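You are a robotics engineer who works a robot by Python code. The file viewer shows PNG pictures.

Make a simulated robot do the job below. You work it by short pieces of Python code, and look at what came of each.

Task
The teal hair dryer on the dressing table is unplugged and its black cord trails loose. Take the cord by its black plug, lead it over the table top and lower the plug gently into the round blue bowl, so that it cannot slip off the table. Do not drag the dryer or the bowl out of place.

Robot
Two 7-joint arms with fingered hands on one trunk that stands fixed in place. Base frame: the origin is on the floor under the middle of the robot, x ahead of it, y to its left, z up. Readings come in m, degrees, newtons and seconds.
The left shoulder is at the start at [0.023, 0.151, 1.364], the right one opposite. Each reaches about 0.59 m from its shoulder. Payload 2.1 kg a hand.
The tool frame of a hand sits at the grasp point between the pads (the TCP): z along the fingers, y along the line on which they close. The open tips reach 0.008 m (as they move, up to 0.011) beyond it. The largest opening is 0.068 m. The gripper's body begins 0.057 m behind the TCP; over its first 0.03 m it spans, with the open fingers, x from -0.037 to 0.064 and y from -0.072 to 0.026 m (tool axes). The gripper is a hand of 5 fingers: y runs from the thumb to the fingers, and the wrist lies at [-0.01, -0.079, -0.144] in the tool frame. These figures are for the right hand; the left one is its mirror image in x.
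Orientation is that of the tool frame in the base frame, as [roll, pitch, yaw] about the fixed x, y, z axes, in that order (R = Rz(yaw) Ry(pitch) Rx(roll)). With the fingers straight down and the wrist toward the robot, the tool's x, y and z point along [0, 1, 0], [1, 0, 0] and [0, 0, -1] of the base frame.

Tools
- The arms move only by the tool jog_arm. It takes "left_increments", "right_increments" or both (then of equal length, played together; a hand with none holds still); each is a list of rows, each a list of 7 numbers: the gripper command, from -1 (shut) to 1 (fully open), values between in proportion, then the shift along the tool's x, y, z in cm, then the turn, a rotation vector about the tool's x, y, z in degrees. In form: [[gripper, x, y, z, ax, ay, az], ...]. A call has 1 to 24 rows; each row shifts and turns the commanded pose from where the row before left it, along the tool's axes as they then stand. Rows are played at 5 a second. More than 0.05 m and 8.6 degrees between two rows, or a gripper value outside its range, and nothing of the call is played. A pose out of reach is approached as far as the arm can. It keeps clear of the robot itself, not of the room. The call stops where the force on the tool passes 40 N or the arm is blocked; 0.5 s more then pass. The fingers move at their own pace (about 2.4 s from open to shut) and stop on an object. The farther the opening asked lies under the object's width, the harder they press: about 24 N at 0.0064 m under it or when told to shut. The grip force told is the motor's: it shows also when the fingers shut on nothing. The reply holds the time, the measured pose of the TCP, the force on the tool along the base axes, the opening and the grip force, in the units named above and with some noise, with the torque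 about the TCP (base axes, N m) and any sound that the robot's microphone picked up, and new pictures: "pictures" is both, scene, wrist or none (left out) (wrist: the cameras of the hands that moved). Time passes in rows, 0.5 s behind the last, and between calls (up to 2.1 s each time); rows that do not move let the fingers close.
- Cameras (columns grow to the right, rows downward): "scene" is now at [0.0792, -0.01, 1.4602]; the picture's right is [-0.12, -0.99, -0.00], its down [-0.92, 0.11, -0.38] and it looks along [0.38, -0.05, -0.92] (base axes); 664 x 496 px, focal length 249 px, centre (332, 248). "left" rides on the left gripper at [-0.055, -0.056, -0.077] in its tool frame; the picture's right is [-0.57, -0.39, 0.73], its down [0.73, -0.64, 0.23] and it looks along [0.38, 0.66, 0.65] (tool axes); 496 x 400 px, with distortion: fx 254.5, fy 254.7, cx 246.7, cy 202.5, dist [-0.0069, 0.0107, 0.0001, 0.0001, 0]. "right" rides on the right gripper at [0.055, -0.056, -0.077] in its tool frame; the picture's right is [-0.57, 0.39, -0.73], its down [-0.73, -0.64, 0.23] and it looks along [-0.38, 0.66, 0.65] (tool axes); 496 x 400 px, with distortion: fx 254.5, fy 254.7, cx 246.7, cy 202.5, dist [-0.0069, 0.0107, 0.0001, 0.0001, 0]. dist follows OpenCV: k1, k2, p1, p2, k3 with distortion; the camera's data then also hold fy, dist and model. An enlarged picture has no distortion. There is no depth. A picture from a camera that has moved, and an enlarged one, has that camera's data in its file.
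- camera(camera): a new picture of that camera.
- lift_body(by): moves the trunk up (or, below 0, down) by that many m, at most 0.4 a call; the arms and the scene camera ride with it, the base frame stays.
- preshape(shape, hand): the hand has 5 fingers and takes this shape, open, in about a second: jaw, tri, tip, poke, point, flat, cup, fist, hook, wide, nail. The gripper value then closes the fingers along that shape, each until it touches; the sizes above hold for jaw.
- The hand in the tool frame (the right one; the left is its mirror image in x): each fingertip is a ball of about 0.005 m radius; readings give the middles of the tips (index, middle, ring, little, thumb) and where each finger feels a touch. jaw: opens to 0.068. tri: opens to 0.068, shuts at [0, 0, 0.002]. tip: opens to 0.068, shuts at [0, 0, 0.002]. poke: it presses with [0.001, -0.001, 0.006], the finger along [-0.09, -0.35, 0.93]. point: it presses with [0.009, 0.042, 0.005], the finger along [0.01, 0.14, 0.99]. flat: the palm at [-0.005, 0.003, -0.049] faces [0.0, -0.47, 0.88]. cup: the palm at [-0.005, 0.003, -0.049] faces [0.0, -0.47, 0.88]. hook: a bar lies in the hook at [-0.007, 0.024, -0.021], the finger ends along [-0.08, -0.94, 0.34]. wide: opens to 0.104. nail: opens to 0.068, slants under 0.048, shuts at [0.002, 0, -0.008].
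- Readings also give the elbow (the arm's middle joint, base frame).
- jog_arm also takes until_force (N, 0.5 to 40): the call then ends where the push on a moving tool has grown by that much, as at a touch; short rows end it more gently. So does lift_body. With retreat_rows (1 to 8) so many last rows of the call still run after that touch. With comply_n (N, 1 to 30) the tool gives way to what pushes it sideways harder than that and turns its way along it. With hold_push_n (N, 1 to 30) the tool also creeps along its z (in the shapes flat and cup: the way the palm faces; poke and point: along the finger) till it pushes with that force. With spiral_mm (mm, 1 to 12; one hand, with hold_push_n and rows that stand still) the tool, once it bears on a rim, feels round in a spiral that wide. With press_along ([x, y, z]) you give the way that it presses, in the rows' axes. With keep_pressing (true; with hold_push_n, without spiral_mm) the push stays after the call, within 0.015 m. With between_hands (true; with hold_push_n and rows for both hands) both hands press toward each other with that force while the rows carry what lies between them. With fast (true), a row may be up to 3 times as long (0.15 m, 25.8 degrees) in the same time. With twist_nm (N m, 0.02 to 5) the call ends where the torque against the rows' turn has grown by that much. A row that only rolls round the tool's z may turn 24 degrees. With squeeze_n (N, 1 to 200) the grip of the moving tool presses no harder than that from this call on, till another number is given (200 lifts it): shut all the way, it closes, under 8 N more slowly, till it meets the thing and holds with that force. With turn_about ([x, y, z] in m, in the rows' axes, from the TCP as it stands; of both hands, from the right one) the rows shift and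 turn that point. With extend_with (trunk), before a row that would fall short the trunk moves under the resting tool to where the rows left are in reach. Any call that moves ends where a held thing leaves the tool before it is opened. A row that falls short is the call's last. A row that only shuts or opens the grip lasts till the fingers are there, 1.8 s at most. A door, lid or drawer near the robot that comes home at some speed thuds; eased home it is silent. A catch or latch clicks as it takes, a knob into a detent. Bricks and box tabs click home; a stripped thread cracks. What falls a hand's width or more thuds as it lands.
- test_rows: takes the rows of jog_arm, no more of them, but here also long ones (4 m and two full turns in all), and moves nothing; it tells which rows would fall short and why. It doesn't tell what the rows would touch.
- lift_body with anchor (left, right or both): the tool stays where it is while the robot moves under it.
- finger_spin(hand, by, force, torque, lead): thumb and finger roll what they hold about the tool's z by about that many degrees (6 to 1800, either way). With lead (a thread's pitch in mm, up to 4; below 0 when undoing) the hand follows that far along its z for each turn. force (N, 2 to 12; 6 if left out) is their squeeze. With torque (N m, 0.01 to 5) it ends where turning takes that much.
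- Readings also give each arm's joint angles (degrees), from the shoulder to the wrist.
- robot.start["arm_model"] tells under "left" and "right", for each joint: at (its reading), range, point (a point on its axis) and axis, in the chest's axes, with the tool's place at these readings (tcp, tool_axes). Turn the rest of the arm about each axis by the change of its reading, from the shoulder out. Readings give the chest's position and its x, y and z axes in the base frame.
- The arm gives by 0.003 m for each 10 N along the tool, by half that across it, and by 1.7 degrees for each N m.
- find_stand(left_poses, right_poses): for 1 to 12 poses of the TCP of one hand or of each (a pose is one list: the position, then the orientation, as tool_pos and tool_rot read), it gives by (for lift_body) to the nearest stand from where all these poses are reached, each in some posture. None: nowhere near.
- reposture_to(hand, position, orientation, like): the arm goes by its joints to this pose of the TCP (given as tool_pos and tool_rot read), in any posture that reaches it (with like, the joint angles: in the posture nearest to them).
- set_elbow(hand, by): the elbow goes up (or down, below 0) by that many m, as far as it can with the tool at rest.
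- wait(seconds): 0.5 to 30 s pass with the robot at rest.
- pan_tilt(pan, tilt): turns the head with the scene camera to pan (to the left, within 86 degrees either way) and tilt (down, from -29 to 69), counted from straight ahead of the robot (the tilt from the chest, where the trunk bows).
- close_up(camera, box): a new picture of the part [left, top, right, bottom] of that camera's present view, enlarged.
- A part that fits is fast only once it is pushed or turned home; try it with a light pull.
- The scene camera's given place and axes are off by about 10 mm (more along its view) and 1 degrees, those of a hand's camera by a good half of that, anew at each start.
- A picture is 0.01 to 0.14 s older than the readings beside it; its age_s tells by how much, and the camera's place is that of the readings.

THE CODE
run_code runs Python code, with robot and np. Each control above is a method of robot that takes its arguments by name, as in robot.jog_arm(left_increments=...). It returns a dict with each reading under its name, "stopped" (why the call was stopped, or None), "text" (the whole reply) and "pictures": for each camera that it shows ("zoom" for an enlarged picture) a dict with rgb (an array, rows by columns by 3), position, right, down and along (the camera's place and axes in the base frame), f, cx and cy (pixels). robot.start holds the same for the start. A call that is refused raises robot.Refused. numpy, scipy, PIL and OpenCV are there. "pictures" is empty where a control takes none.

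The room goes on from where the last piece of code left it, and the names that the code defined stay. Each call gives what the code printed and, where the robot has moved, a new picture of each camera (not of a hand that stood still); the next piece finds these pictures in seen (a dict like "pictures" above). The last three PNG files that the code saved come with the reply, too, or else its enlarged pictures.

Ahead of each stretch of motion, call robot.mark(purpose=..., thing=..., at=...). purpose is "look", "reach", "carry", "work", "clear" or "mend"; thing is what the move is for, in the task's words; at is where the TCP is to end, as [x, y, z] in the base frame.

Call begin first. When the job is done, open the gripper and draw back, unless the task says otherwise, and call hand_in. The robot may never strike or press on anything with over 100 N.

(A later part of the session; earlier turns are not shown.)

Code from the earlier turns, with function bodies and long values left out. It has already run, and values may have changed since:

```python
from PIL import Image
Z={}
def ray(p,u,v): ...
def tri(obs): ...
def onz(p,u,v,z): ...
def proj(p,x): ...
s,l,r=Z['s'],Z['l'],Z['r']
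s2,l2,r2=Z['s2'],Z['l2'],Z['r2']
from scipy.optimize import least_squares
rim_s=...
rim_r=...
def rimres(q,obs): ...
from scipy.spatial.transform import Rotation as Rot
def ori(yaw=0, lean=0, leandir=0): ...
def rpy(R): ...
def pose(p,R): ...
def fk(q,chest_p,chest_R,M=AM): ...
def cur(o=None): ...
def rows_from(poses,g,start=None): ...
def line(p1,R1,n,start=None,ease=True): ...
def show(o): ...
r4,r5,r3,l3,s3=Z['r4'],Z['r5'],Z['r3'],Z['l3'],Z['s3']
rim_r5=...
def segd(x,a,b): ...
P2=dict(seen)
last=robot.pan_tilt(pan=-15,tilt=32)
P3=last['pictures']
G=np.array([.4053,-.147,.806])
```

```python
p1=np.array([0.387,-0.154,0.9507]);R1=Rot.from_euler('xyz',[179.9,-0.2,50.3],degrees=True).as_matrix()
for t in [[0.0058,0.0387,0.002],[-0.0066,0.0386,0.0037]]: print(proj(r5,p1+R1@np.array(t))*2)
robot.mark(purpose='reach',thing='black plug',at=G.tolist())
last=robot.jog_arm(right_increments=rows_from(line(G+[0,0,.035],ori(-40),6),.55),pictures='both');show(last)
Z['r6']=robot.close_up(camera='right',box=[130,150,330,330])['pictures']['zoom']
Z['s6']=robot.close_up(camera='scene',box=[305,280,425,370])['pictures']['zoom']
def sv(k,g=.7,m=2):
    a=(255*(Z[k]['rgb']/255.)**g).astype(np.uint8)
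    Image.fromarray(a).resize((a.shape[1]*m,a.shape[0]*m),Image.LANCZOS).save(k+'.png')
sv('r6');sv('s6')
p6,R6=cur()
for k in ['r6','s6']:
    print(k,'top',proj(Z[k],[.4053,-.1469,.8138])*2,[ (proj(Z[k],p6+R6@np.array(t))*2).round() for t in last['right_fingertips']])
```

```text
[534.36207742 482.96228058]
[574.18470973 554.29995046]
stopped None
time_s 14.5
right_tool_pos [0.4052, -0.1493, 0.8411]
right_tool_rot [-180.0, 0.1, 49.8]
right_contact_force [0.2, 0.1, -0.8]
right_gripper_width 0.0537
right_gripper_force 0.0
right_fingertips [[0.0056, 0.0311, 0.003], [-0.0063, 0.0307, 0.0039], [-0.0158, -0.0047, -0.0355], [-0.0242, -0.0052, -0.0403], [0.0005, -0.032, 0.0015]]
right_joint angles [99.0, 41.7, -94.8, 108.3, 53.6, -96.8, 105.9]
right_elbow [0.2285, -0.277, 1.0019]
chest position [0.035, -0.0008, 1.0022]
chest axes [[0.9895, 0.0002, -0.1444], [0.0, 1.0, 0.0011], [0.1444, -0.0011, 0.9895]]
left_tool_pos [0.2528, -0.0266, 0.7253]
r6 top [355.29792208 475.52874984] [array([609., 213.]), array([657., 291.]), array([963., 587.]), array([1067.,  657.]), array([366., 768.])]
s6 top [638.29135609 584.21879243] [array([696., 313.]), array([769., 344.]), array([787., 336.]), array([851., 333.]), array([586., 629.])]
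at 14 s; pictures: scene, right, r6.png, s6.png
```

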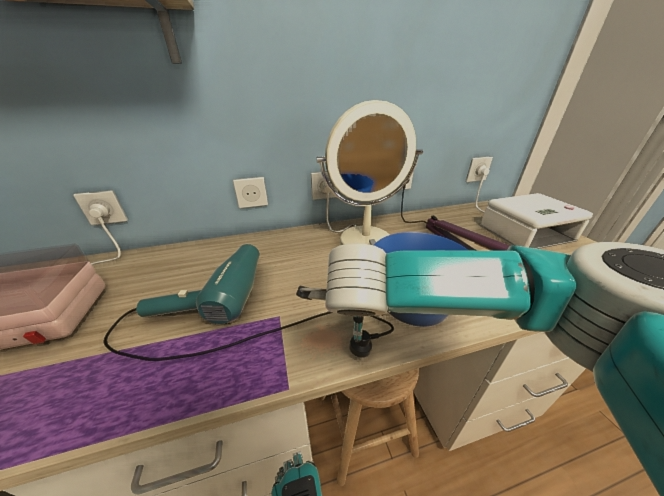

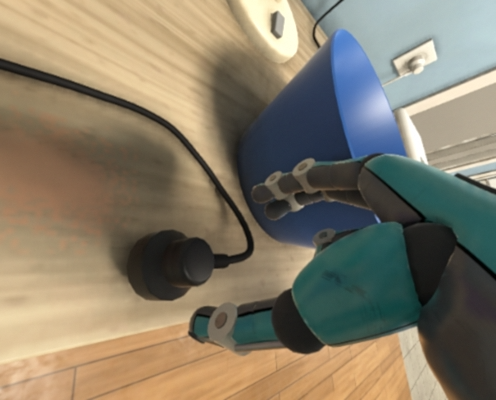

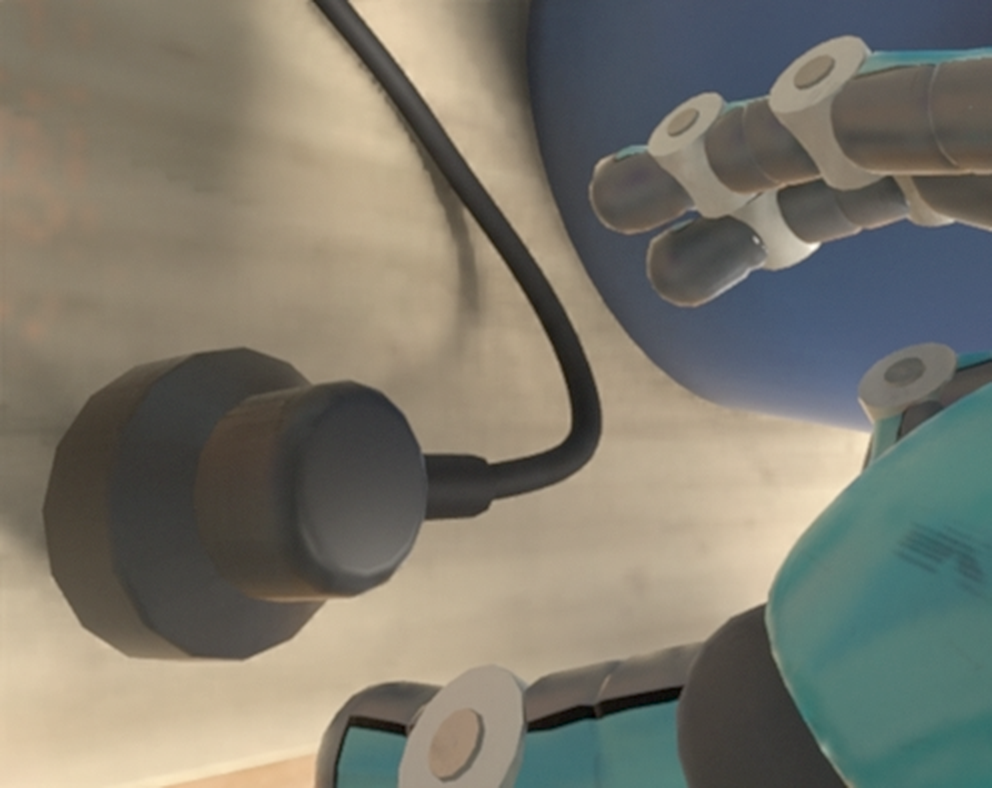

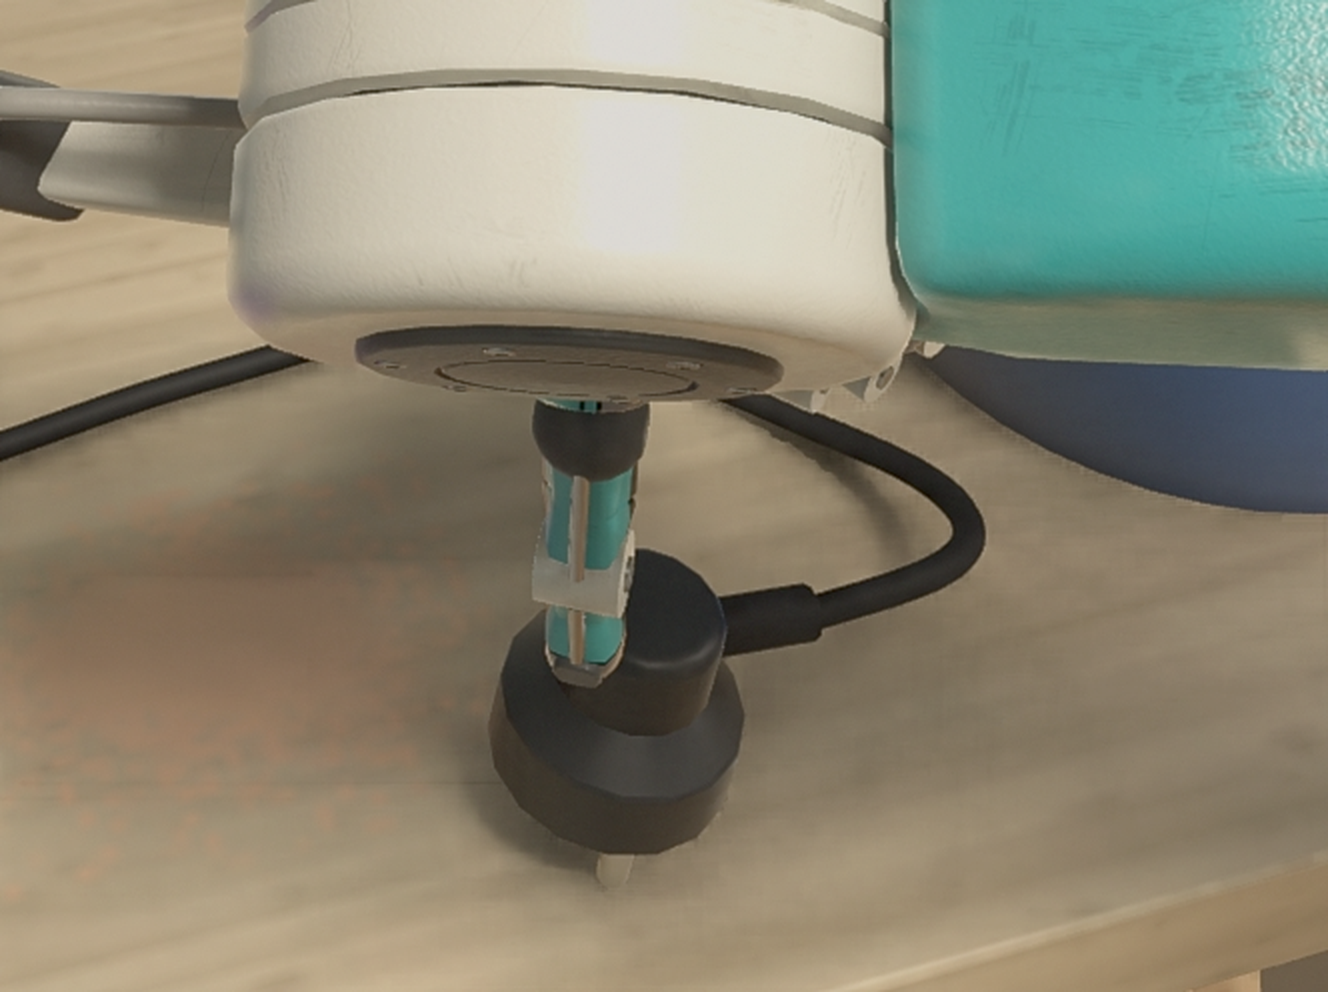

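```python
r6,s6=Z['r6'],Z['s6']
def adj(p,e):
    C=np.array([p['right'],p['down'],p['along']]).T
    C2=C@Rot.from_rotvec(e[3:]).as_matrix();q=dict(p)
    q['position']=p['position']+C@e[:3];q['right'],q['down'],q['along']=C2.T
    return q
OBS={'top':[('r',r3,286,160),('r',r4,220,178),('r',r6,182,243.5),('s',s3,303,213),('s',s6,326,302),('l',l3,213,148)],
 'relief':[('r',r3,370,303),('r',r4,341,186.5),('r',r6,241,243),('s',s3,395,219),('s',s6,407.5,306),('l',l3,361,38)],
 'pin':[('r',r3,120,259),('s',s3,268,320),('s',s6,306,439),('l',l3,310,315)],
 'm1':[('l',l2,217,174),('r',r2,180,73),('s',P3['scene'],280,317),('s',P2['scene'],307,110.5)],
 'm2':[('l',l2,305,261),('r',r2,39,115),('s',P3['scene'],288.5,389.5),('s',P2['scene'],316.5,176.5)]}
FIX=[('r',r6,316,96.5,p6+R6@[0.0056,0.0311,0.003]),('r',r6,346,131.5,p6+R6@[-0.0063,0.0307,0.0039]),('s',s6,293.5,320,p6+R6@[0.0005,-0.032,0.0015])]
names=list(OBS)
def res(x):
    E={'r':x[:6],'s':x[6:12],'l':x[12:18]};out=[]
    for k,m in [('r',.55),('s',1),('l',.55)]:
        out+=list(E[k][:3]/(.008*m))+list(E[k][3:]/np.radians(.8*m))
    def e(c,p,u,v,X,sg):
        q=adj(p,E[c]);o,d=ray(q,u,v);return list(np.cross(d,X-o)/sg)
    for i,n in enumerate(names):
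        for c,p,u,v in OBS[n]: out+=e(c,p,u,v,x[22+3*i:25+3*i],.001)
    for c,p,u,v,X in FIX: out+=e(c,p,u,v,X,.0012)
    out+=list(np.array(rimres(x[18:22],[(adj(r5,E['r']),rim_r5),(adj(r2,E['r']),rim_r),(adj(s,E['s']),rim_s)]))/.002)
    return np.array(out)
x0=np.r_[np.zeros(18),.493,-.299,.876,.099,np.concatenate([tri([o[1:] for o in OBS[n]])[0] for n in names])]
f=least_squares(res,x0);X=f.x;print(np.abs(f.fun).max(),X[:18].reshape(3,6).round(4));print('rim',X[18:22].round(4))
for i,n in enumerate(names):print(n,X[22+3*i:25+3*i].round(4))
Er,Es=X[:6],X[6:12]
import cv2
top=X[22:25]
for k,E in [('r6',Er),('s6',Es)]:
    im=np.array(Image.open(k+'.png'));q=adj(Z[k],E)
    for dz,rad in [(0,.0105),(-.015,.012),(-.02,.0183),(-.03,.0183)]:
        pp=np.array([proj(q,top+[rad*np.cos(a),rad*np.sin(a),dz])*2 for a in np.linspace(0,6.28,40)]).astype(np.int32)
        cv2.polylines(im,[pp],True,(255,255,0),1)
    Image.fromarray(im).save(k+'o.png')
```

```text
1.5618315176784998 [[-0.0023  0.0019  0.0026 -0.002  -0.0028 -0.0005]
 [ 0.002  -0.0001  0.0125 -0.0088  0.0025  0.0146]
 [ 0.0018  0.0032 -0.0012 -0.0044  0.0018  0.0026]]
rim [ 0.4923 -0.3005  0.8702  0.0995]
top [ 0.4033 -0.1476  0.8104]
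relief [ 0.4033 -0.1749  0.7999]
pin [ 0.3947 -0.1411  0.7599]
m1 [ 0.5294 -0.0203  0.7571]
m2 [ 0.3786 -0.0197  0.7601]
at 14 s; pictures: r6o.png, s6o.png
```

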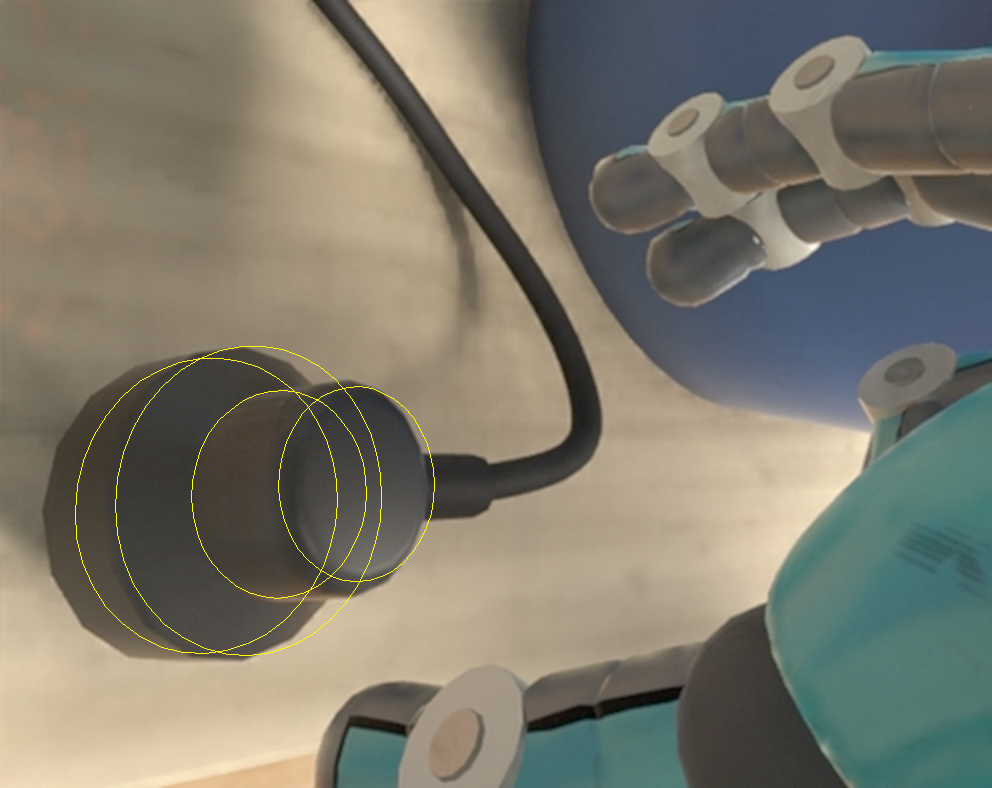

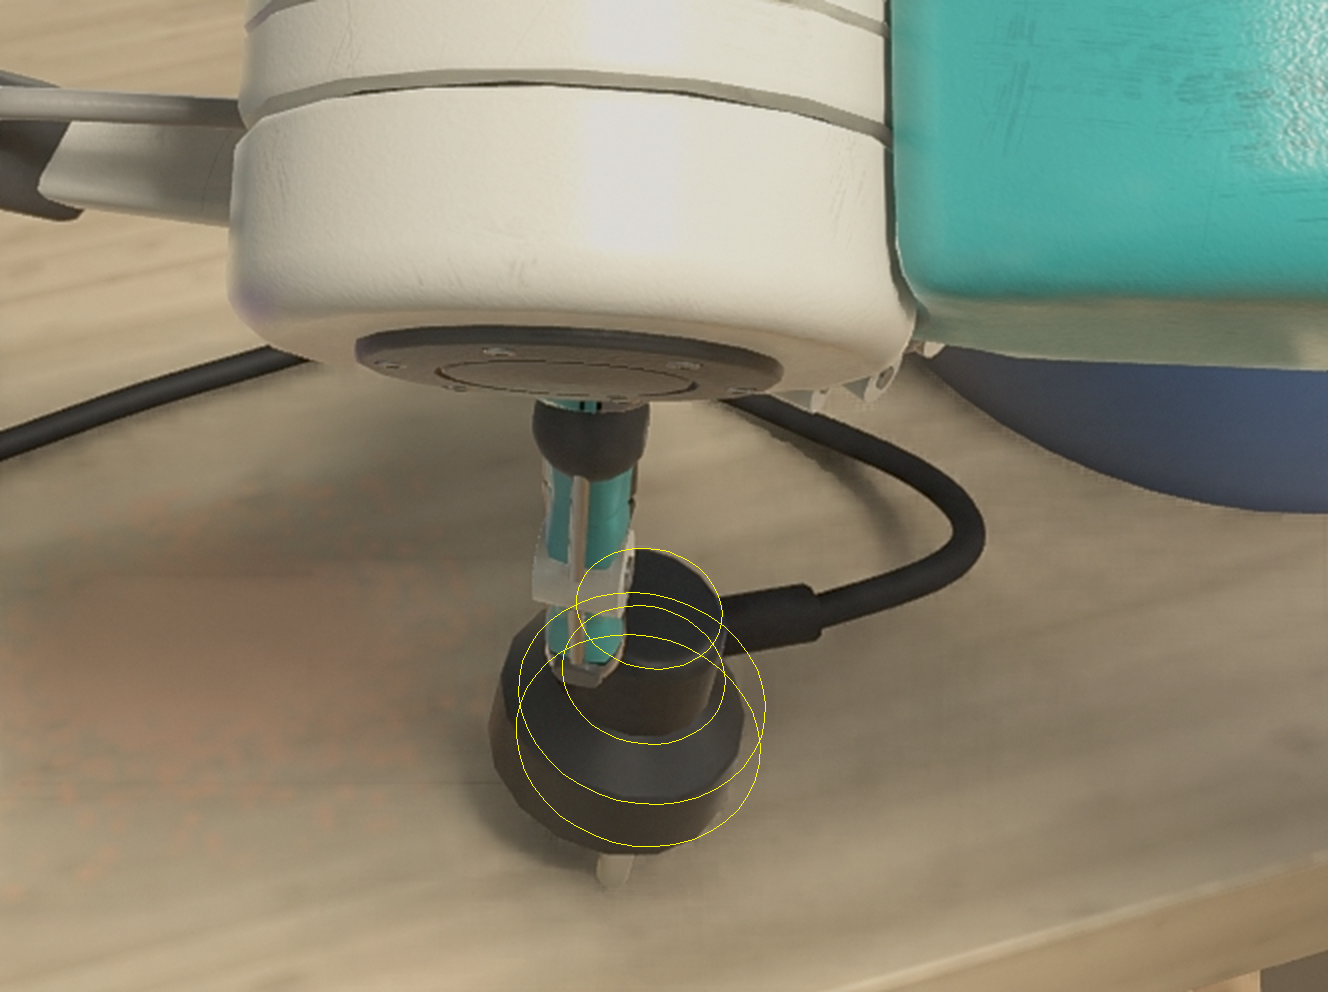

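```python
G=np.array([.4033,-.1466,.8045])
robot.mark(purpose='reach',thing='black plug',at=G.tolist())
last=robot.jog_arm(right_increments=rows_from(line(G,ori(-40),4),.25),pictures='both');show(last)
def look(kr,ks,boxr=[150,150,350,330],boxs=[305,280,425,370]):
    Z[kr]=robot.close_up(camera='right',box=boxr)['pictures']['zoom']
    Z[ks]=robot.close_up(camera='scene',box=boxs)['pictures']['zoom']
    sv(kr);sv(ks)
look('r7','s7')
```

```text
stopped None
time_s 15.7
right_tool_pos [0.4022, -0.1445, 0.804]
right_tool_rot [-180.0, 0.1, 49.8]
right_contact_force [0.4, 0.1, -0.4]
right_gripper_width 0.0433
right_gripper_force 0.0
right_fingertips [[0.0065, 0.026, 0.0026], [-0.0061, 0.0256, 0.0029], [-0.0158, -0.0047, -0.0355], [-0.024, -0.0058, -0.0411], [0.0, -0.0264, 0.0023]]
right_joint angles [93.3, 40.5, -97.1, 107.3, 48.2, -93.7, 109.3]
right_elbow [0.2313, -0.2746, 0.9819]
chest position [0.035, -0.0008, 1.0022]
chest axes [[0.9895, 0.0002, -0.1444], [0.0, 1.0, 0.0011], [0.1444, -0.0011, 0.9895]]
left_tool_pos [0.2528, -0.0266, 0.7253]
at 16 s; pictures: scene, right, r7.png, s7.png
```

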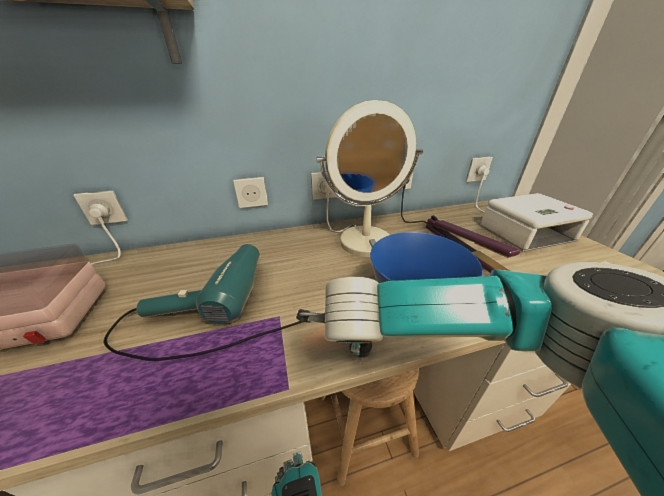

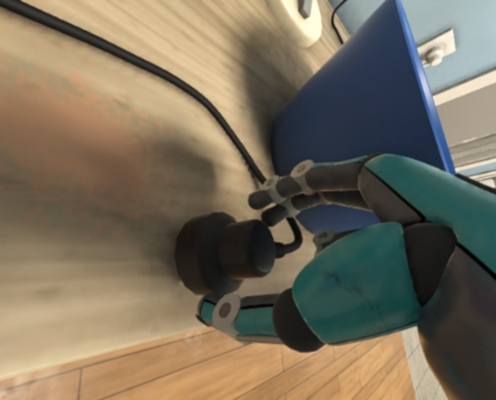

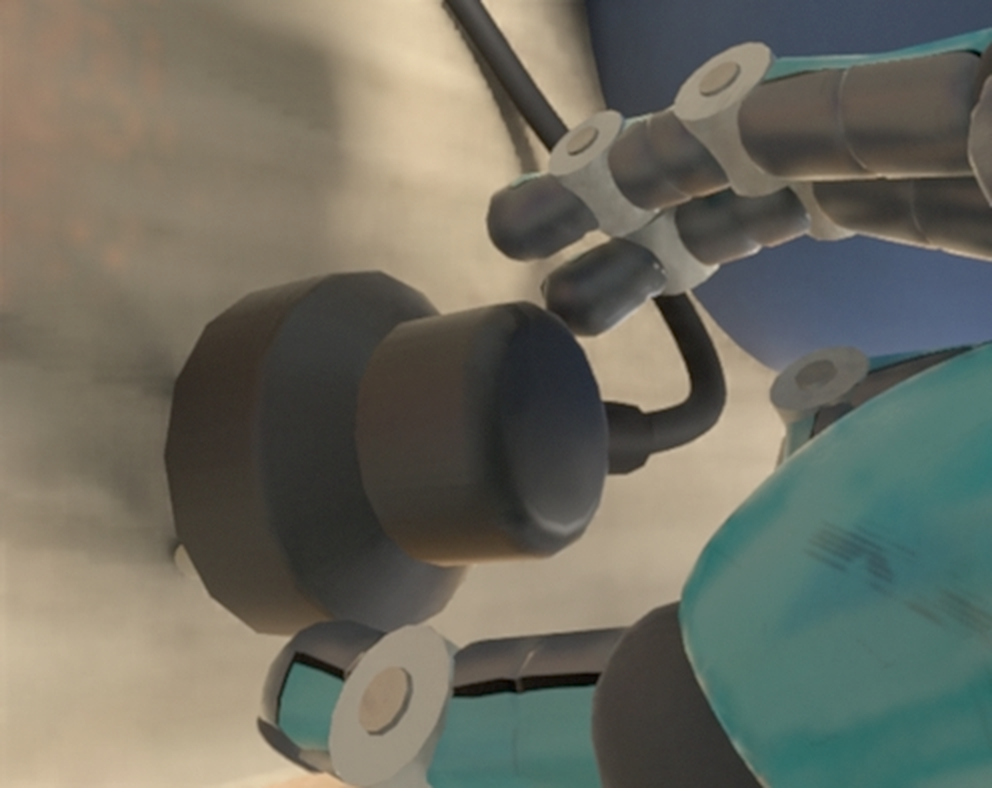

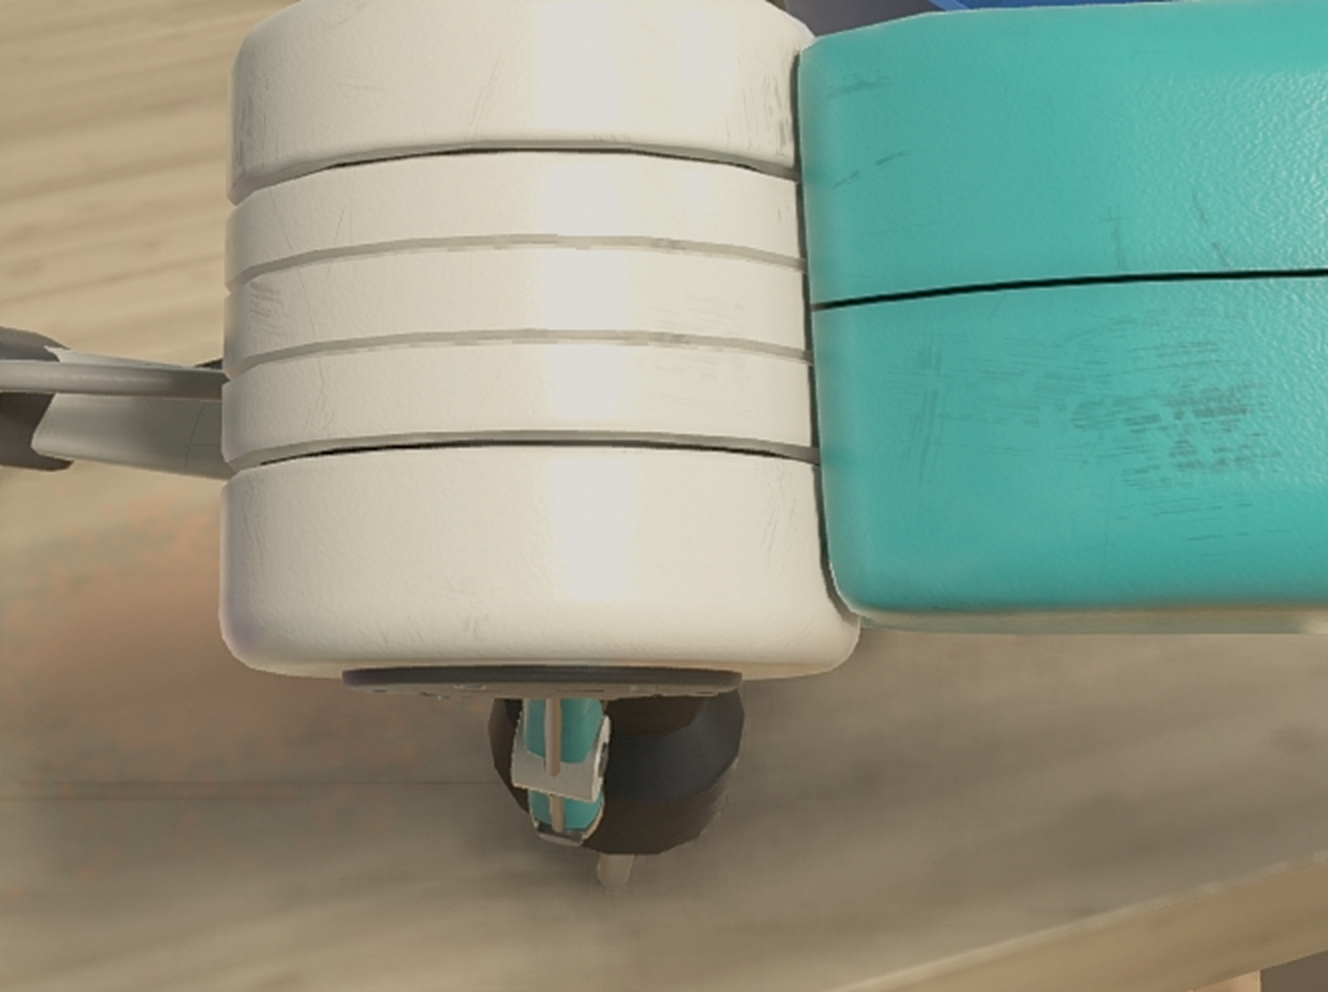

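```python
last=robot.jog_arm(right_increments=[[-1,-.06,.17,0,0,0,0],[-1,0,0,0,0,0,0],[-1,0,0,0,0,0,0],[-1,0,0,0,0,0,0]],squeeze_n=14,pictures='both');print(last['text'])
look('r8','s8')
```

```text
time_s: 17.0
left_tool_pos: [0.2528, -0.0266, 0.7253]
left_tool_rot: [-179.8, -0.1, 90.1]
left_contact_force: [-0.8, -0.8, -1.2]
left_mean force: [-0.01, 0.13, 0.17]
left_torque: [-0.01, 0.02, -0.03]
left_gripper_width: 0.0679
left_gripper_force: 0.0
left_shape: jaw
left_fingertips: [[-0.0042, 0.0384, 0.0016], [0.0068, 0.0383, 0.0032], [0.018, 0.0394, 0.0002], [0.0282, 0.037, -0.0123], [0.0003, -0.039, 0.0003]]
left_joint angles: [7.6, 0.8, -54.4, 123.9, -29.7, -98.0, 43.6]
left_elbow: [0.0649, 0.1315, 0.7809]
right_tool_pos: [0.4044, -0.1453, 0.8036]
right_tool_rot: [179.9, 0.1, 49.8]
right_contact_force: [1.5, -0.2, -0.2]
right_mean force: [0.38, -0.15, 0.51]
right_torque: [0.04, 0.01, 0.01]
right_gripper_width: 0.0144
right_gripper_force: 8.3
right_shape: tri
right_fingertips: [[0.0066, 0.0107, 0.0039], [-0.0056, 0.0133, 0.0028], [-0.0158, -0.0047, -0.0355], [-0.024, -0.0058, -0.0411], [0.0, -0.0171, 0.0028]]
right_touch: [[0.0037, 0.0075, 0.0038], [-0.005, 0.0098, 0.0033], -, -, [0.0001, -0.015, 0.0038]]
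right_joint angles: [93.4, 40.6, -97.1, 107.0, 48.2, -93.5, 108.9]
right_elbow: [0.2313, -0.2746, 0.9819]
right joints allow a turn about the tool's z of: [110.0, -180.0]
trunk travel left (down, up): [-0.243, 0.661]
chest position: [0.0349, -0.0008, 1.0022]
chest axes: [[0.9895, 0.0002, -0.1443], [0.0, 1.0, 0.0011], [0.1443, -0.0011, 0.9895]]
head pan, tilt: [-15.1, 32.0]
at 17 s; pictures: scene, right, r8.png, s8.png
```

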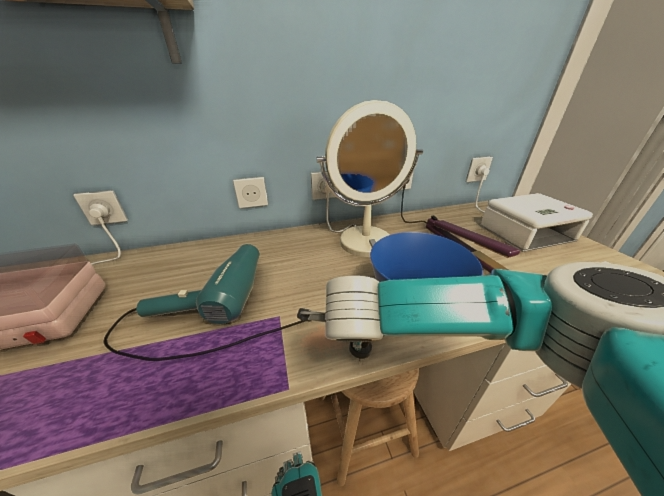

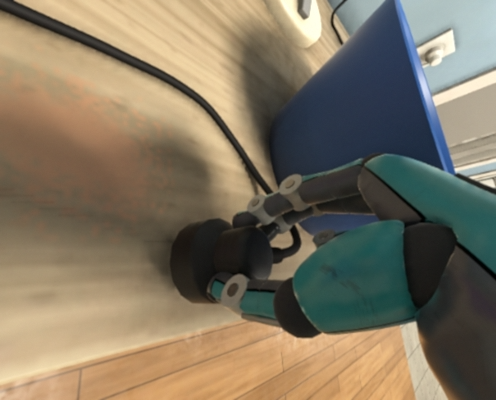

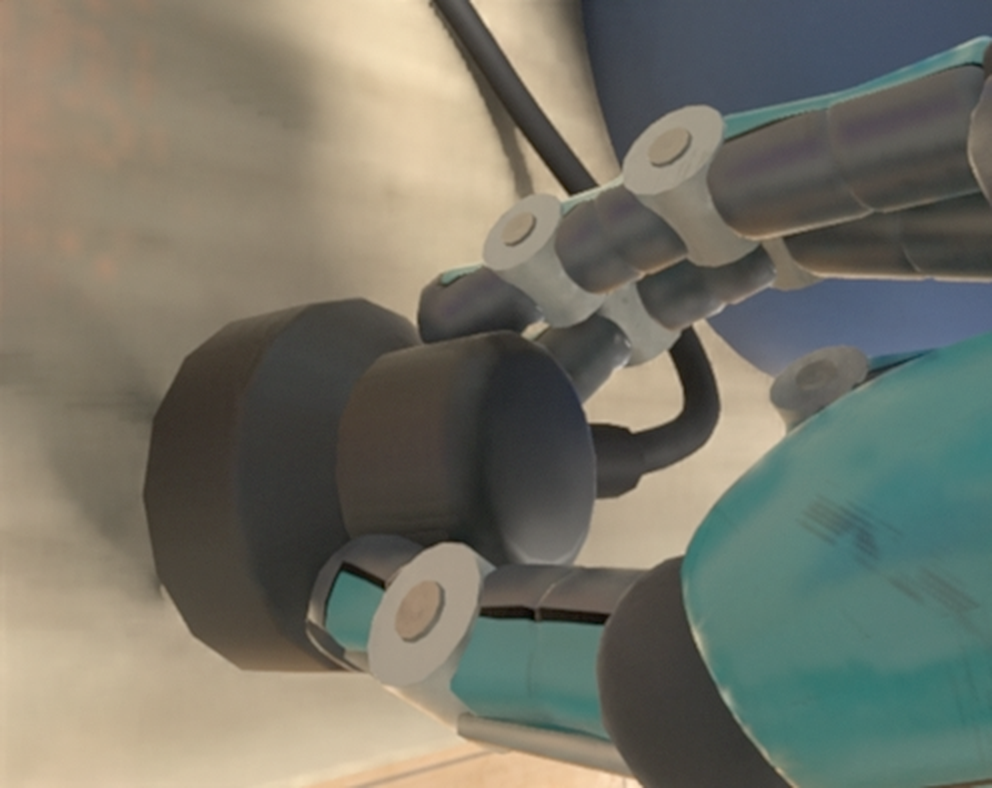

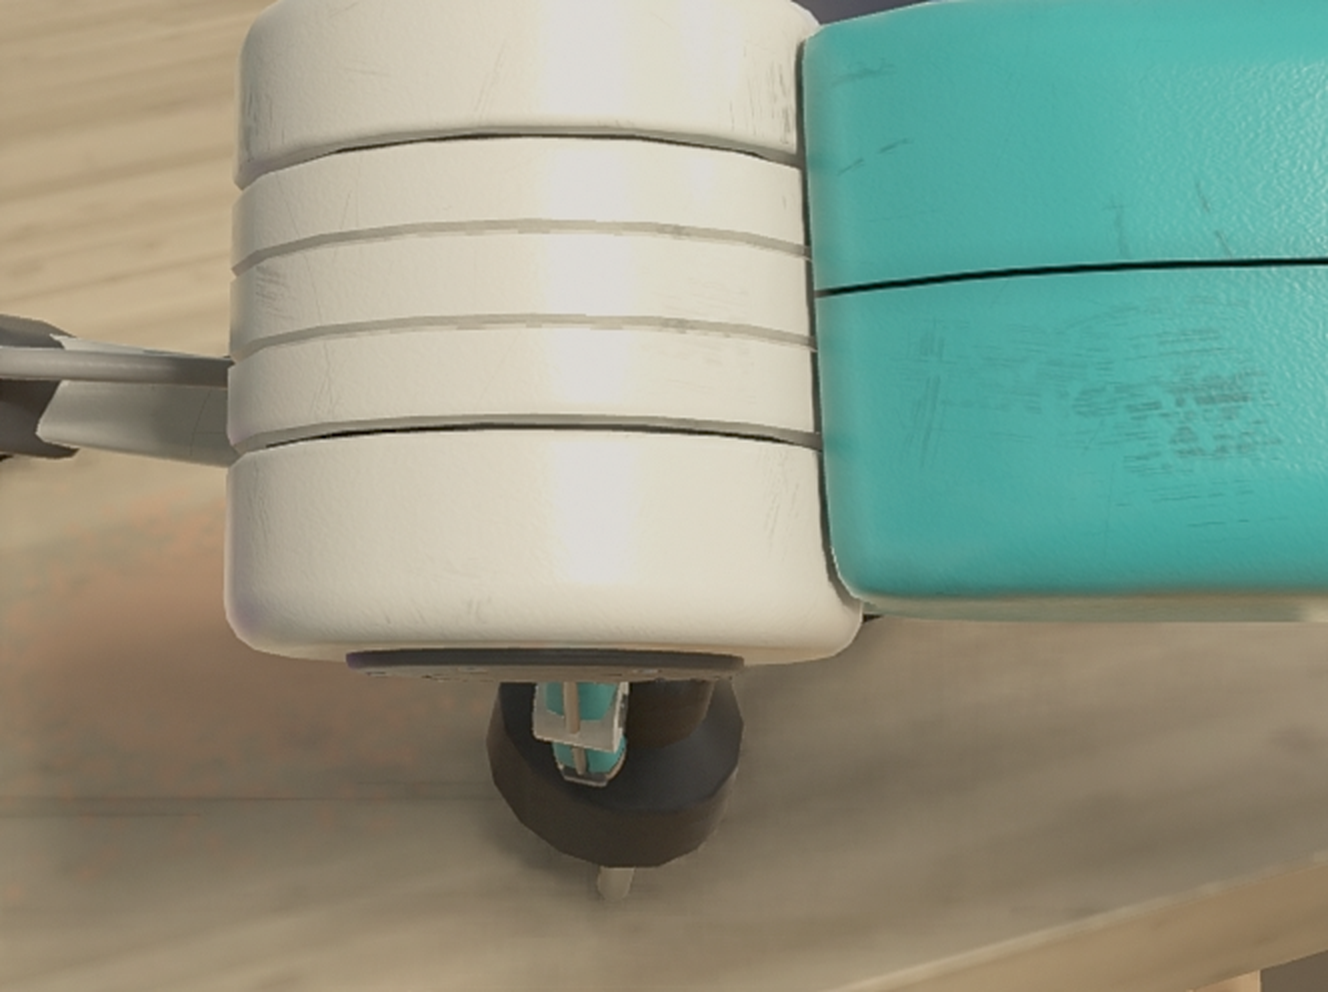

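```python
robot.mark(purpose='carry',thing='black plug',at=[.497,-.285,.81])
p0,Rc=cur();poses=[]
n=10
for i in range(1,n+1):
    t=i/n;e=.4*t+.6*(3*t*t-2*t**3)
    poses.append((p0+np.array([.028*e**2,-.006*e**3,.134*e]),ori(-40+58*e**1.3)))
last=robot.jog_arm(right_increments=rows_from(poses,-1),pictures='both');show(last)
look('r9','s9',boxr=[60,80,380,340],boxs=[240,210,480,390])
```

```text
stopped None
time_s 19.7
right_tool_pos [0.4326, -0.1516, 0.9402]
right_tool_rot [-179.8, -0.3, 107.9]
right_contact_force [0.1, 0.2, -1.2]
right_gripper_width 0.0142
right_gripper_force 14.4
right_fingertips [[0.0039, 0.0102, 0.0027], [-0.0066, 0.0119, 0.002], [-0.018, -0.0033, -0.0423], [-0.0231, -0.0035, -0.0459], [0.001, -0.015, 0.0013]]
right_joint angles [109.0, 51.9, -83.6, 96.4, 81.2, -71.1, 28.8]
right_elbow [0.2031, -0.3084, 1.0317]
chest position [0.035, -0.0012, 1.0025]
chest axes [[0.9895, 0.0002, -0.1442], [0.0, 1.0, 0.0015], [0.1442, -0.0014, 0.9895]]
left_tool_pos [0.2529, -0.0266, 0.7253]
right_touch [[0.0025, 0.0096, 0.0025], [-0.006, 0.0094, 0.0019], None, None, [0.0001, -0.0125, 0.0017]]
at 20 s; pictures: scene, right, r9.png, s9.png
```

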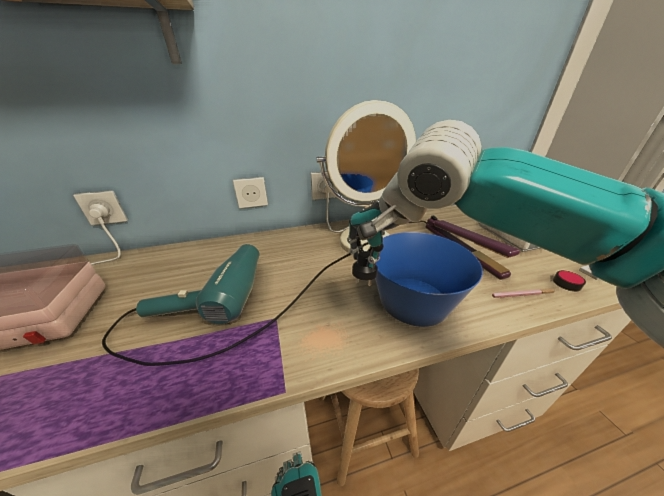

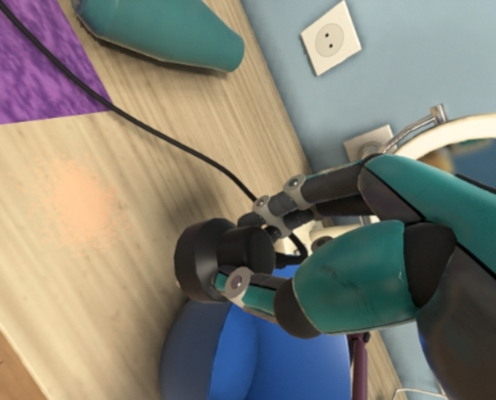

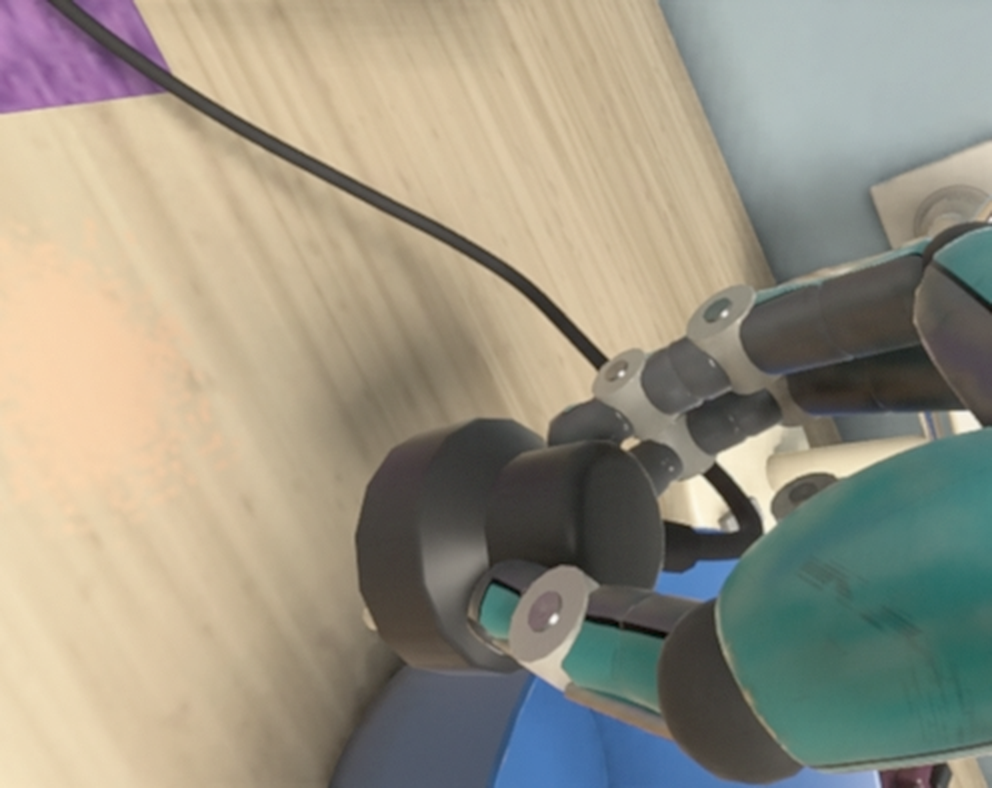

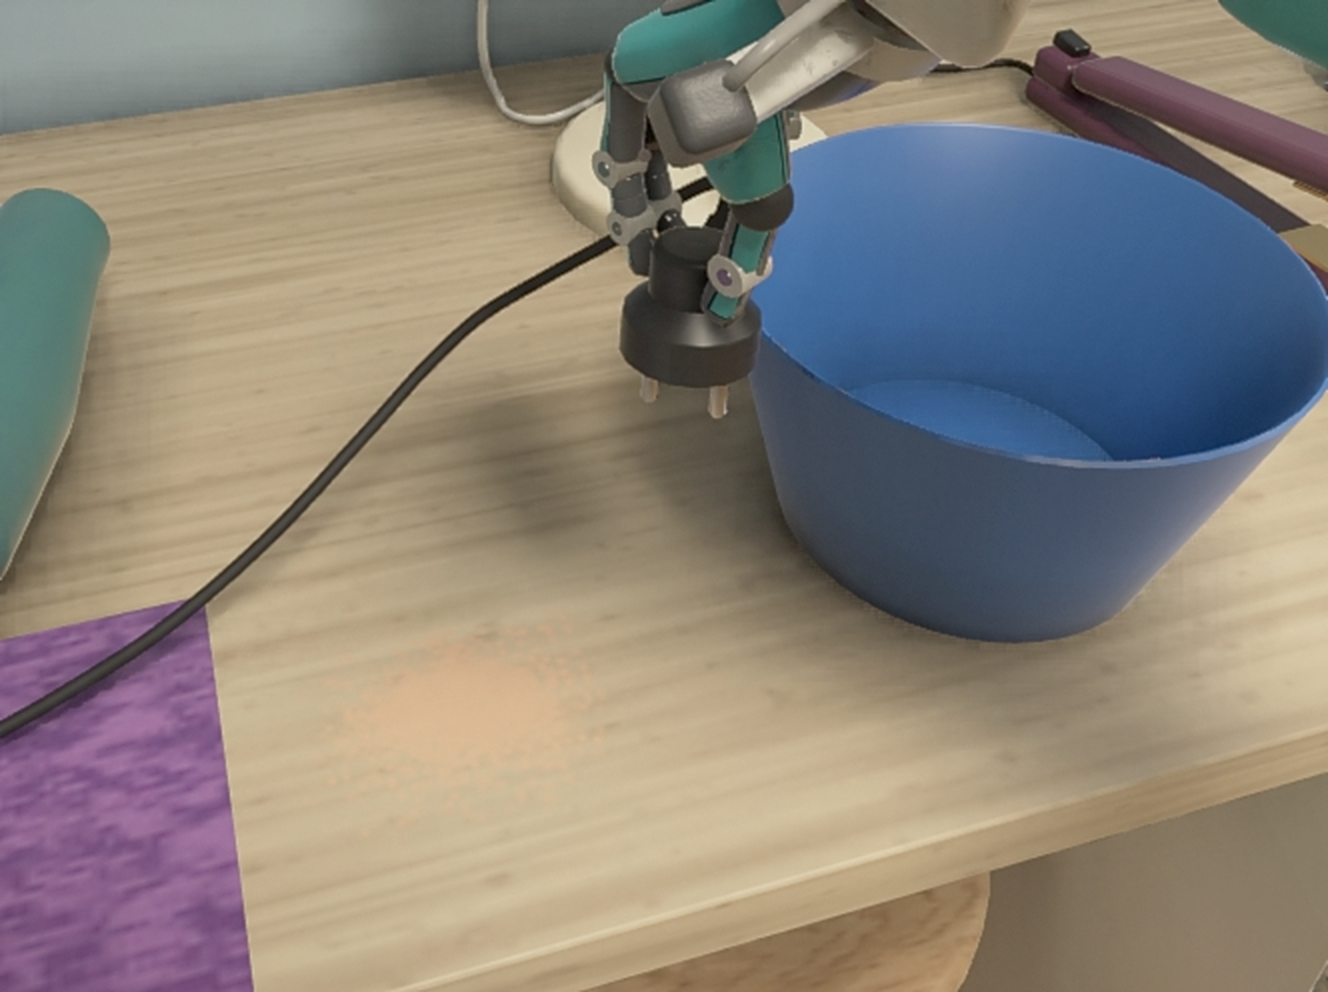

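```python
P9=dict(seen)
def cmp(A,B,box=(0,220,500,480),name='cmp.png'):
    a=A['rgb'][box[1]:box[3],box[0]:box[2]];b=B['rgb'][box[1]:box[3],box[0]:box[2]]
    ga,gb=a.mean(2),b.mean(2);gb=gb*ga.mean()/gb.mean()
    im=np.clip(np.dstack([ga,gb,gb])*1.3,0,255).astype(np.uint8)
    Image.fromarray(im).resize((im.shape[1]*3,im.shape[0]*3),Image.LANCZOS).save(name)
cmp(P3['scene'],P9['scene'])
Z['s10']=robot.close_up(camera='scene',box=[80,230,320,410])['pictures']['zoom'];sv('s10')
```

```text
at 20 s; pictures: cmp.png, s10.png
```

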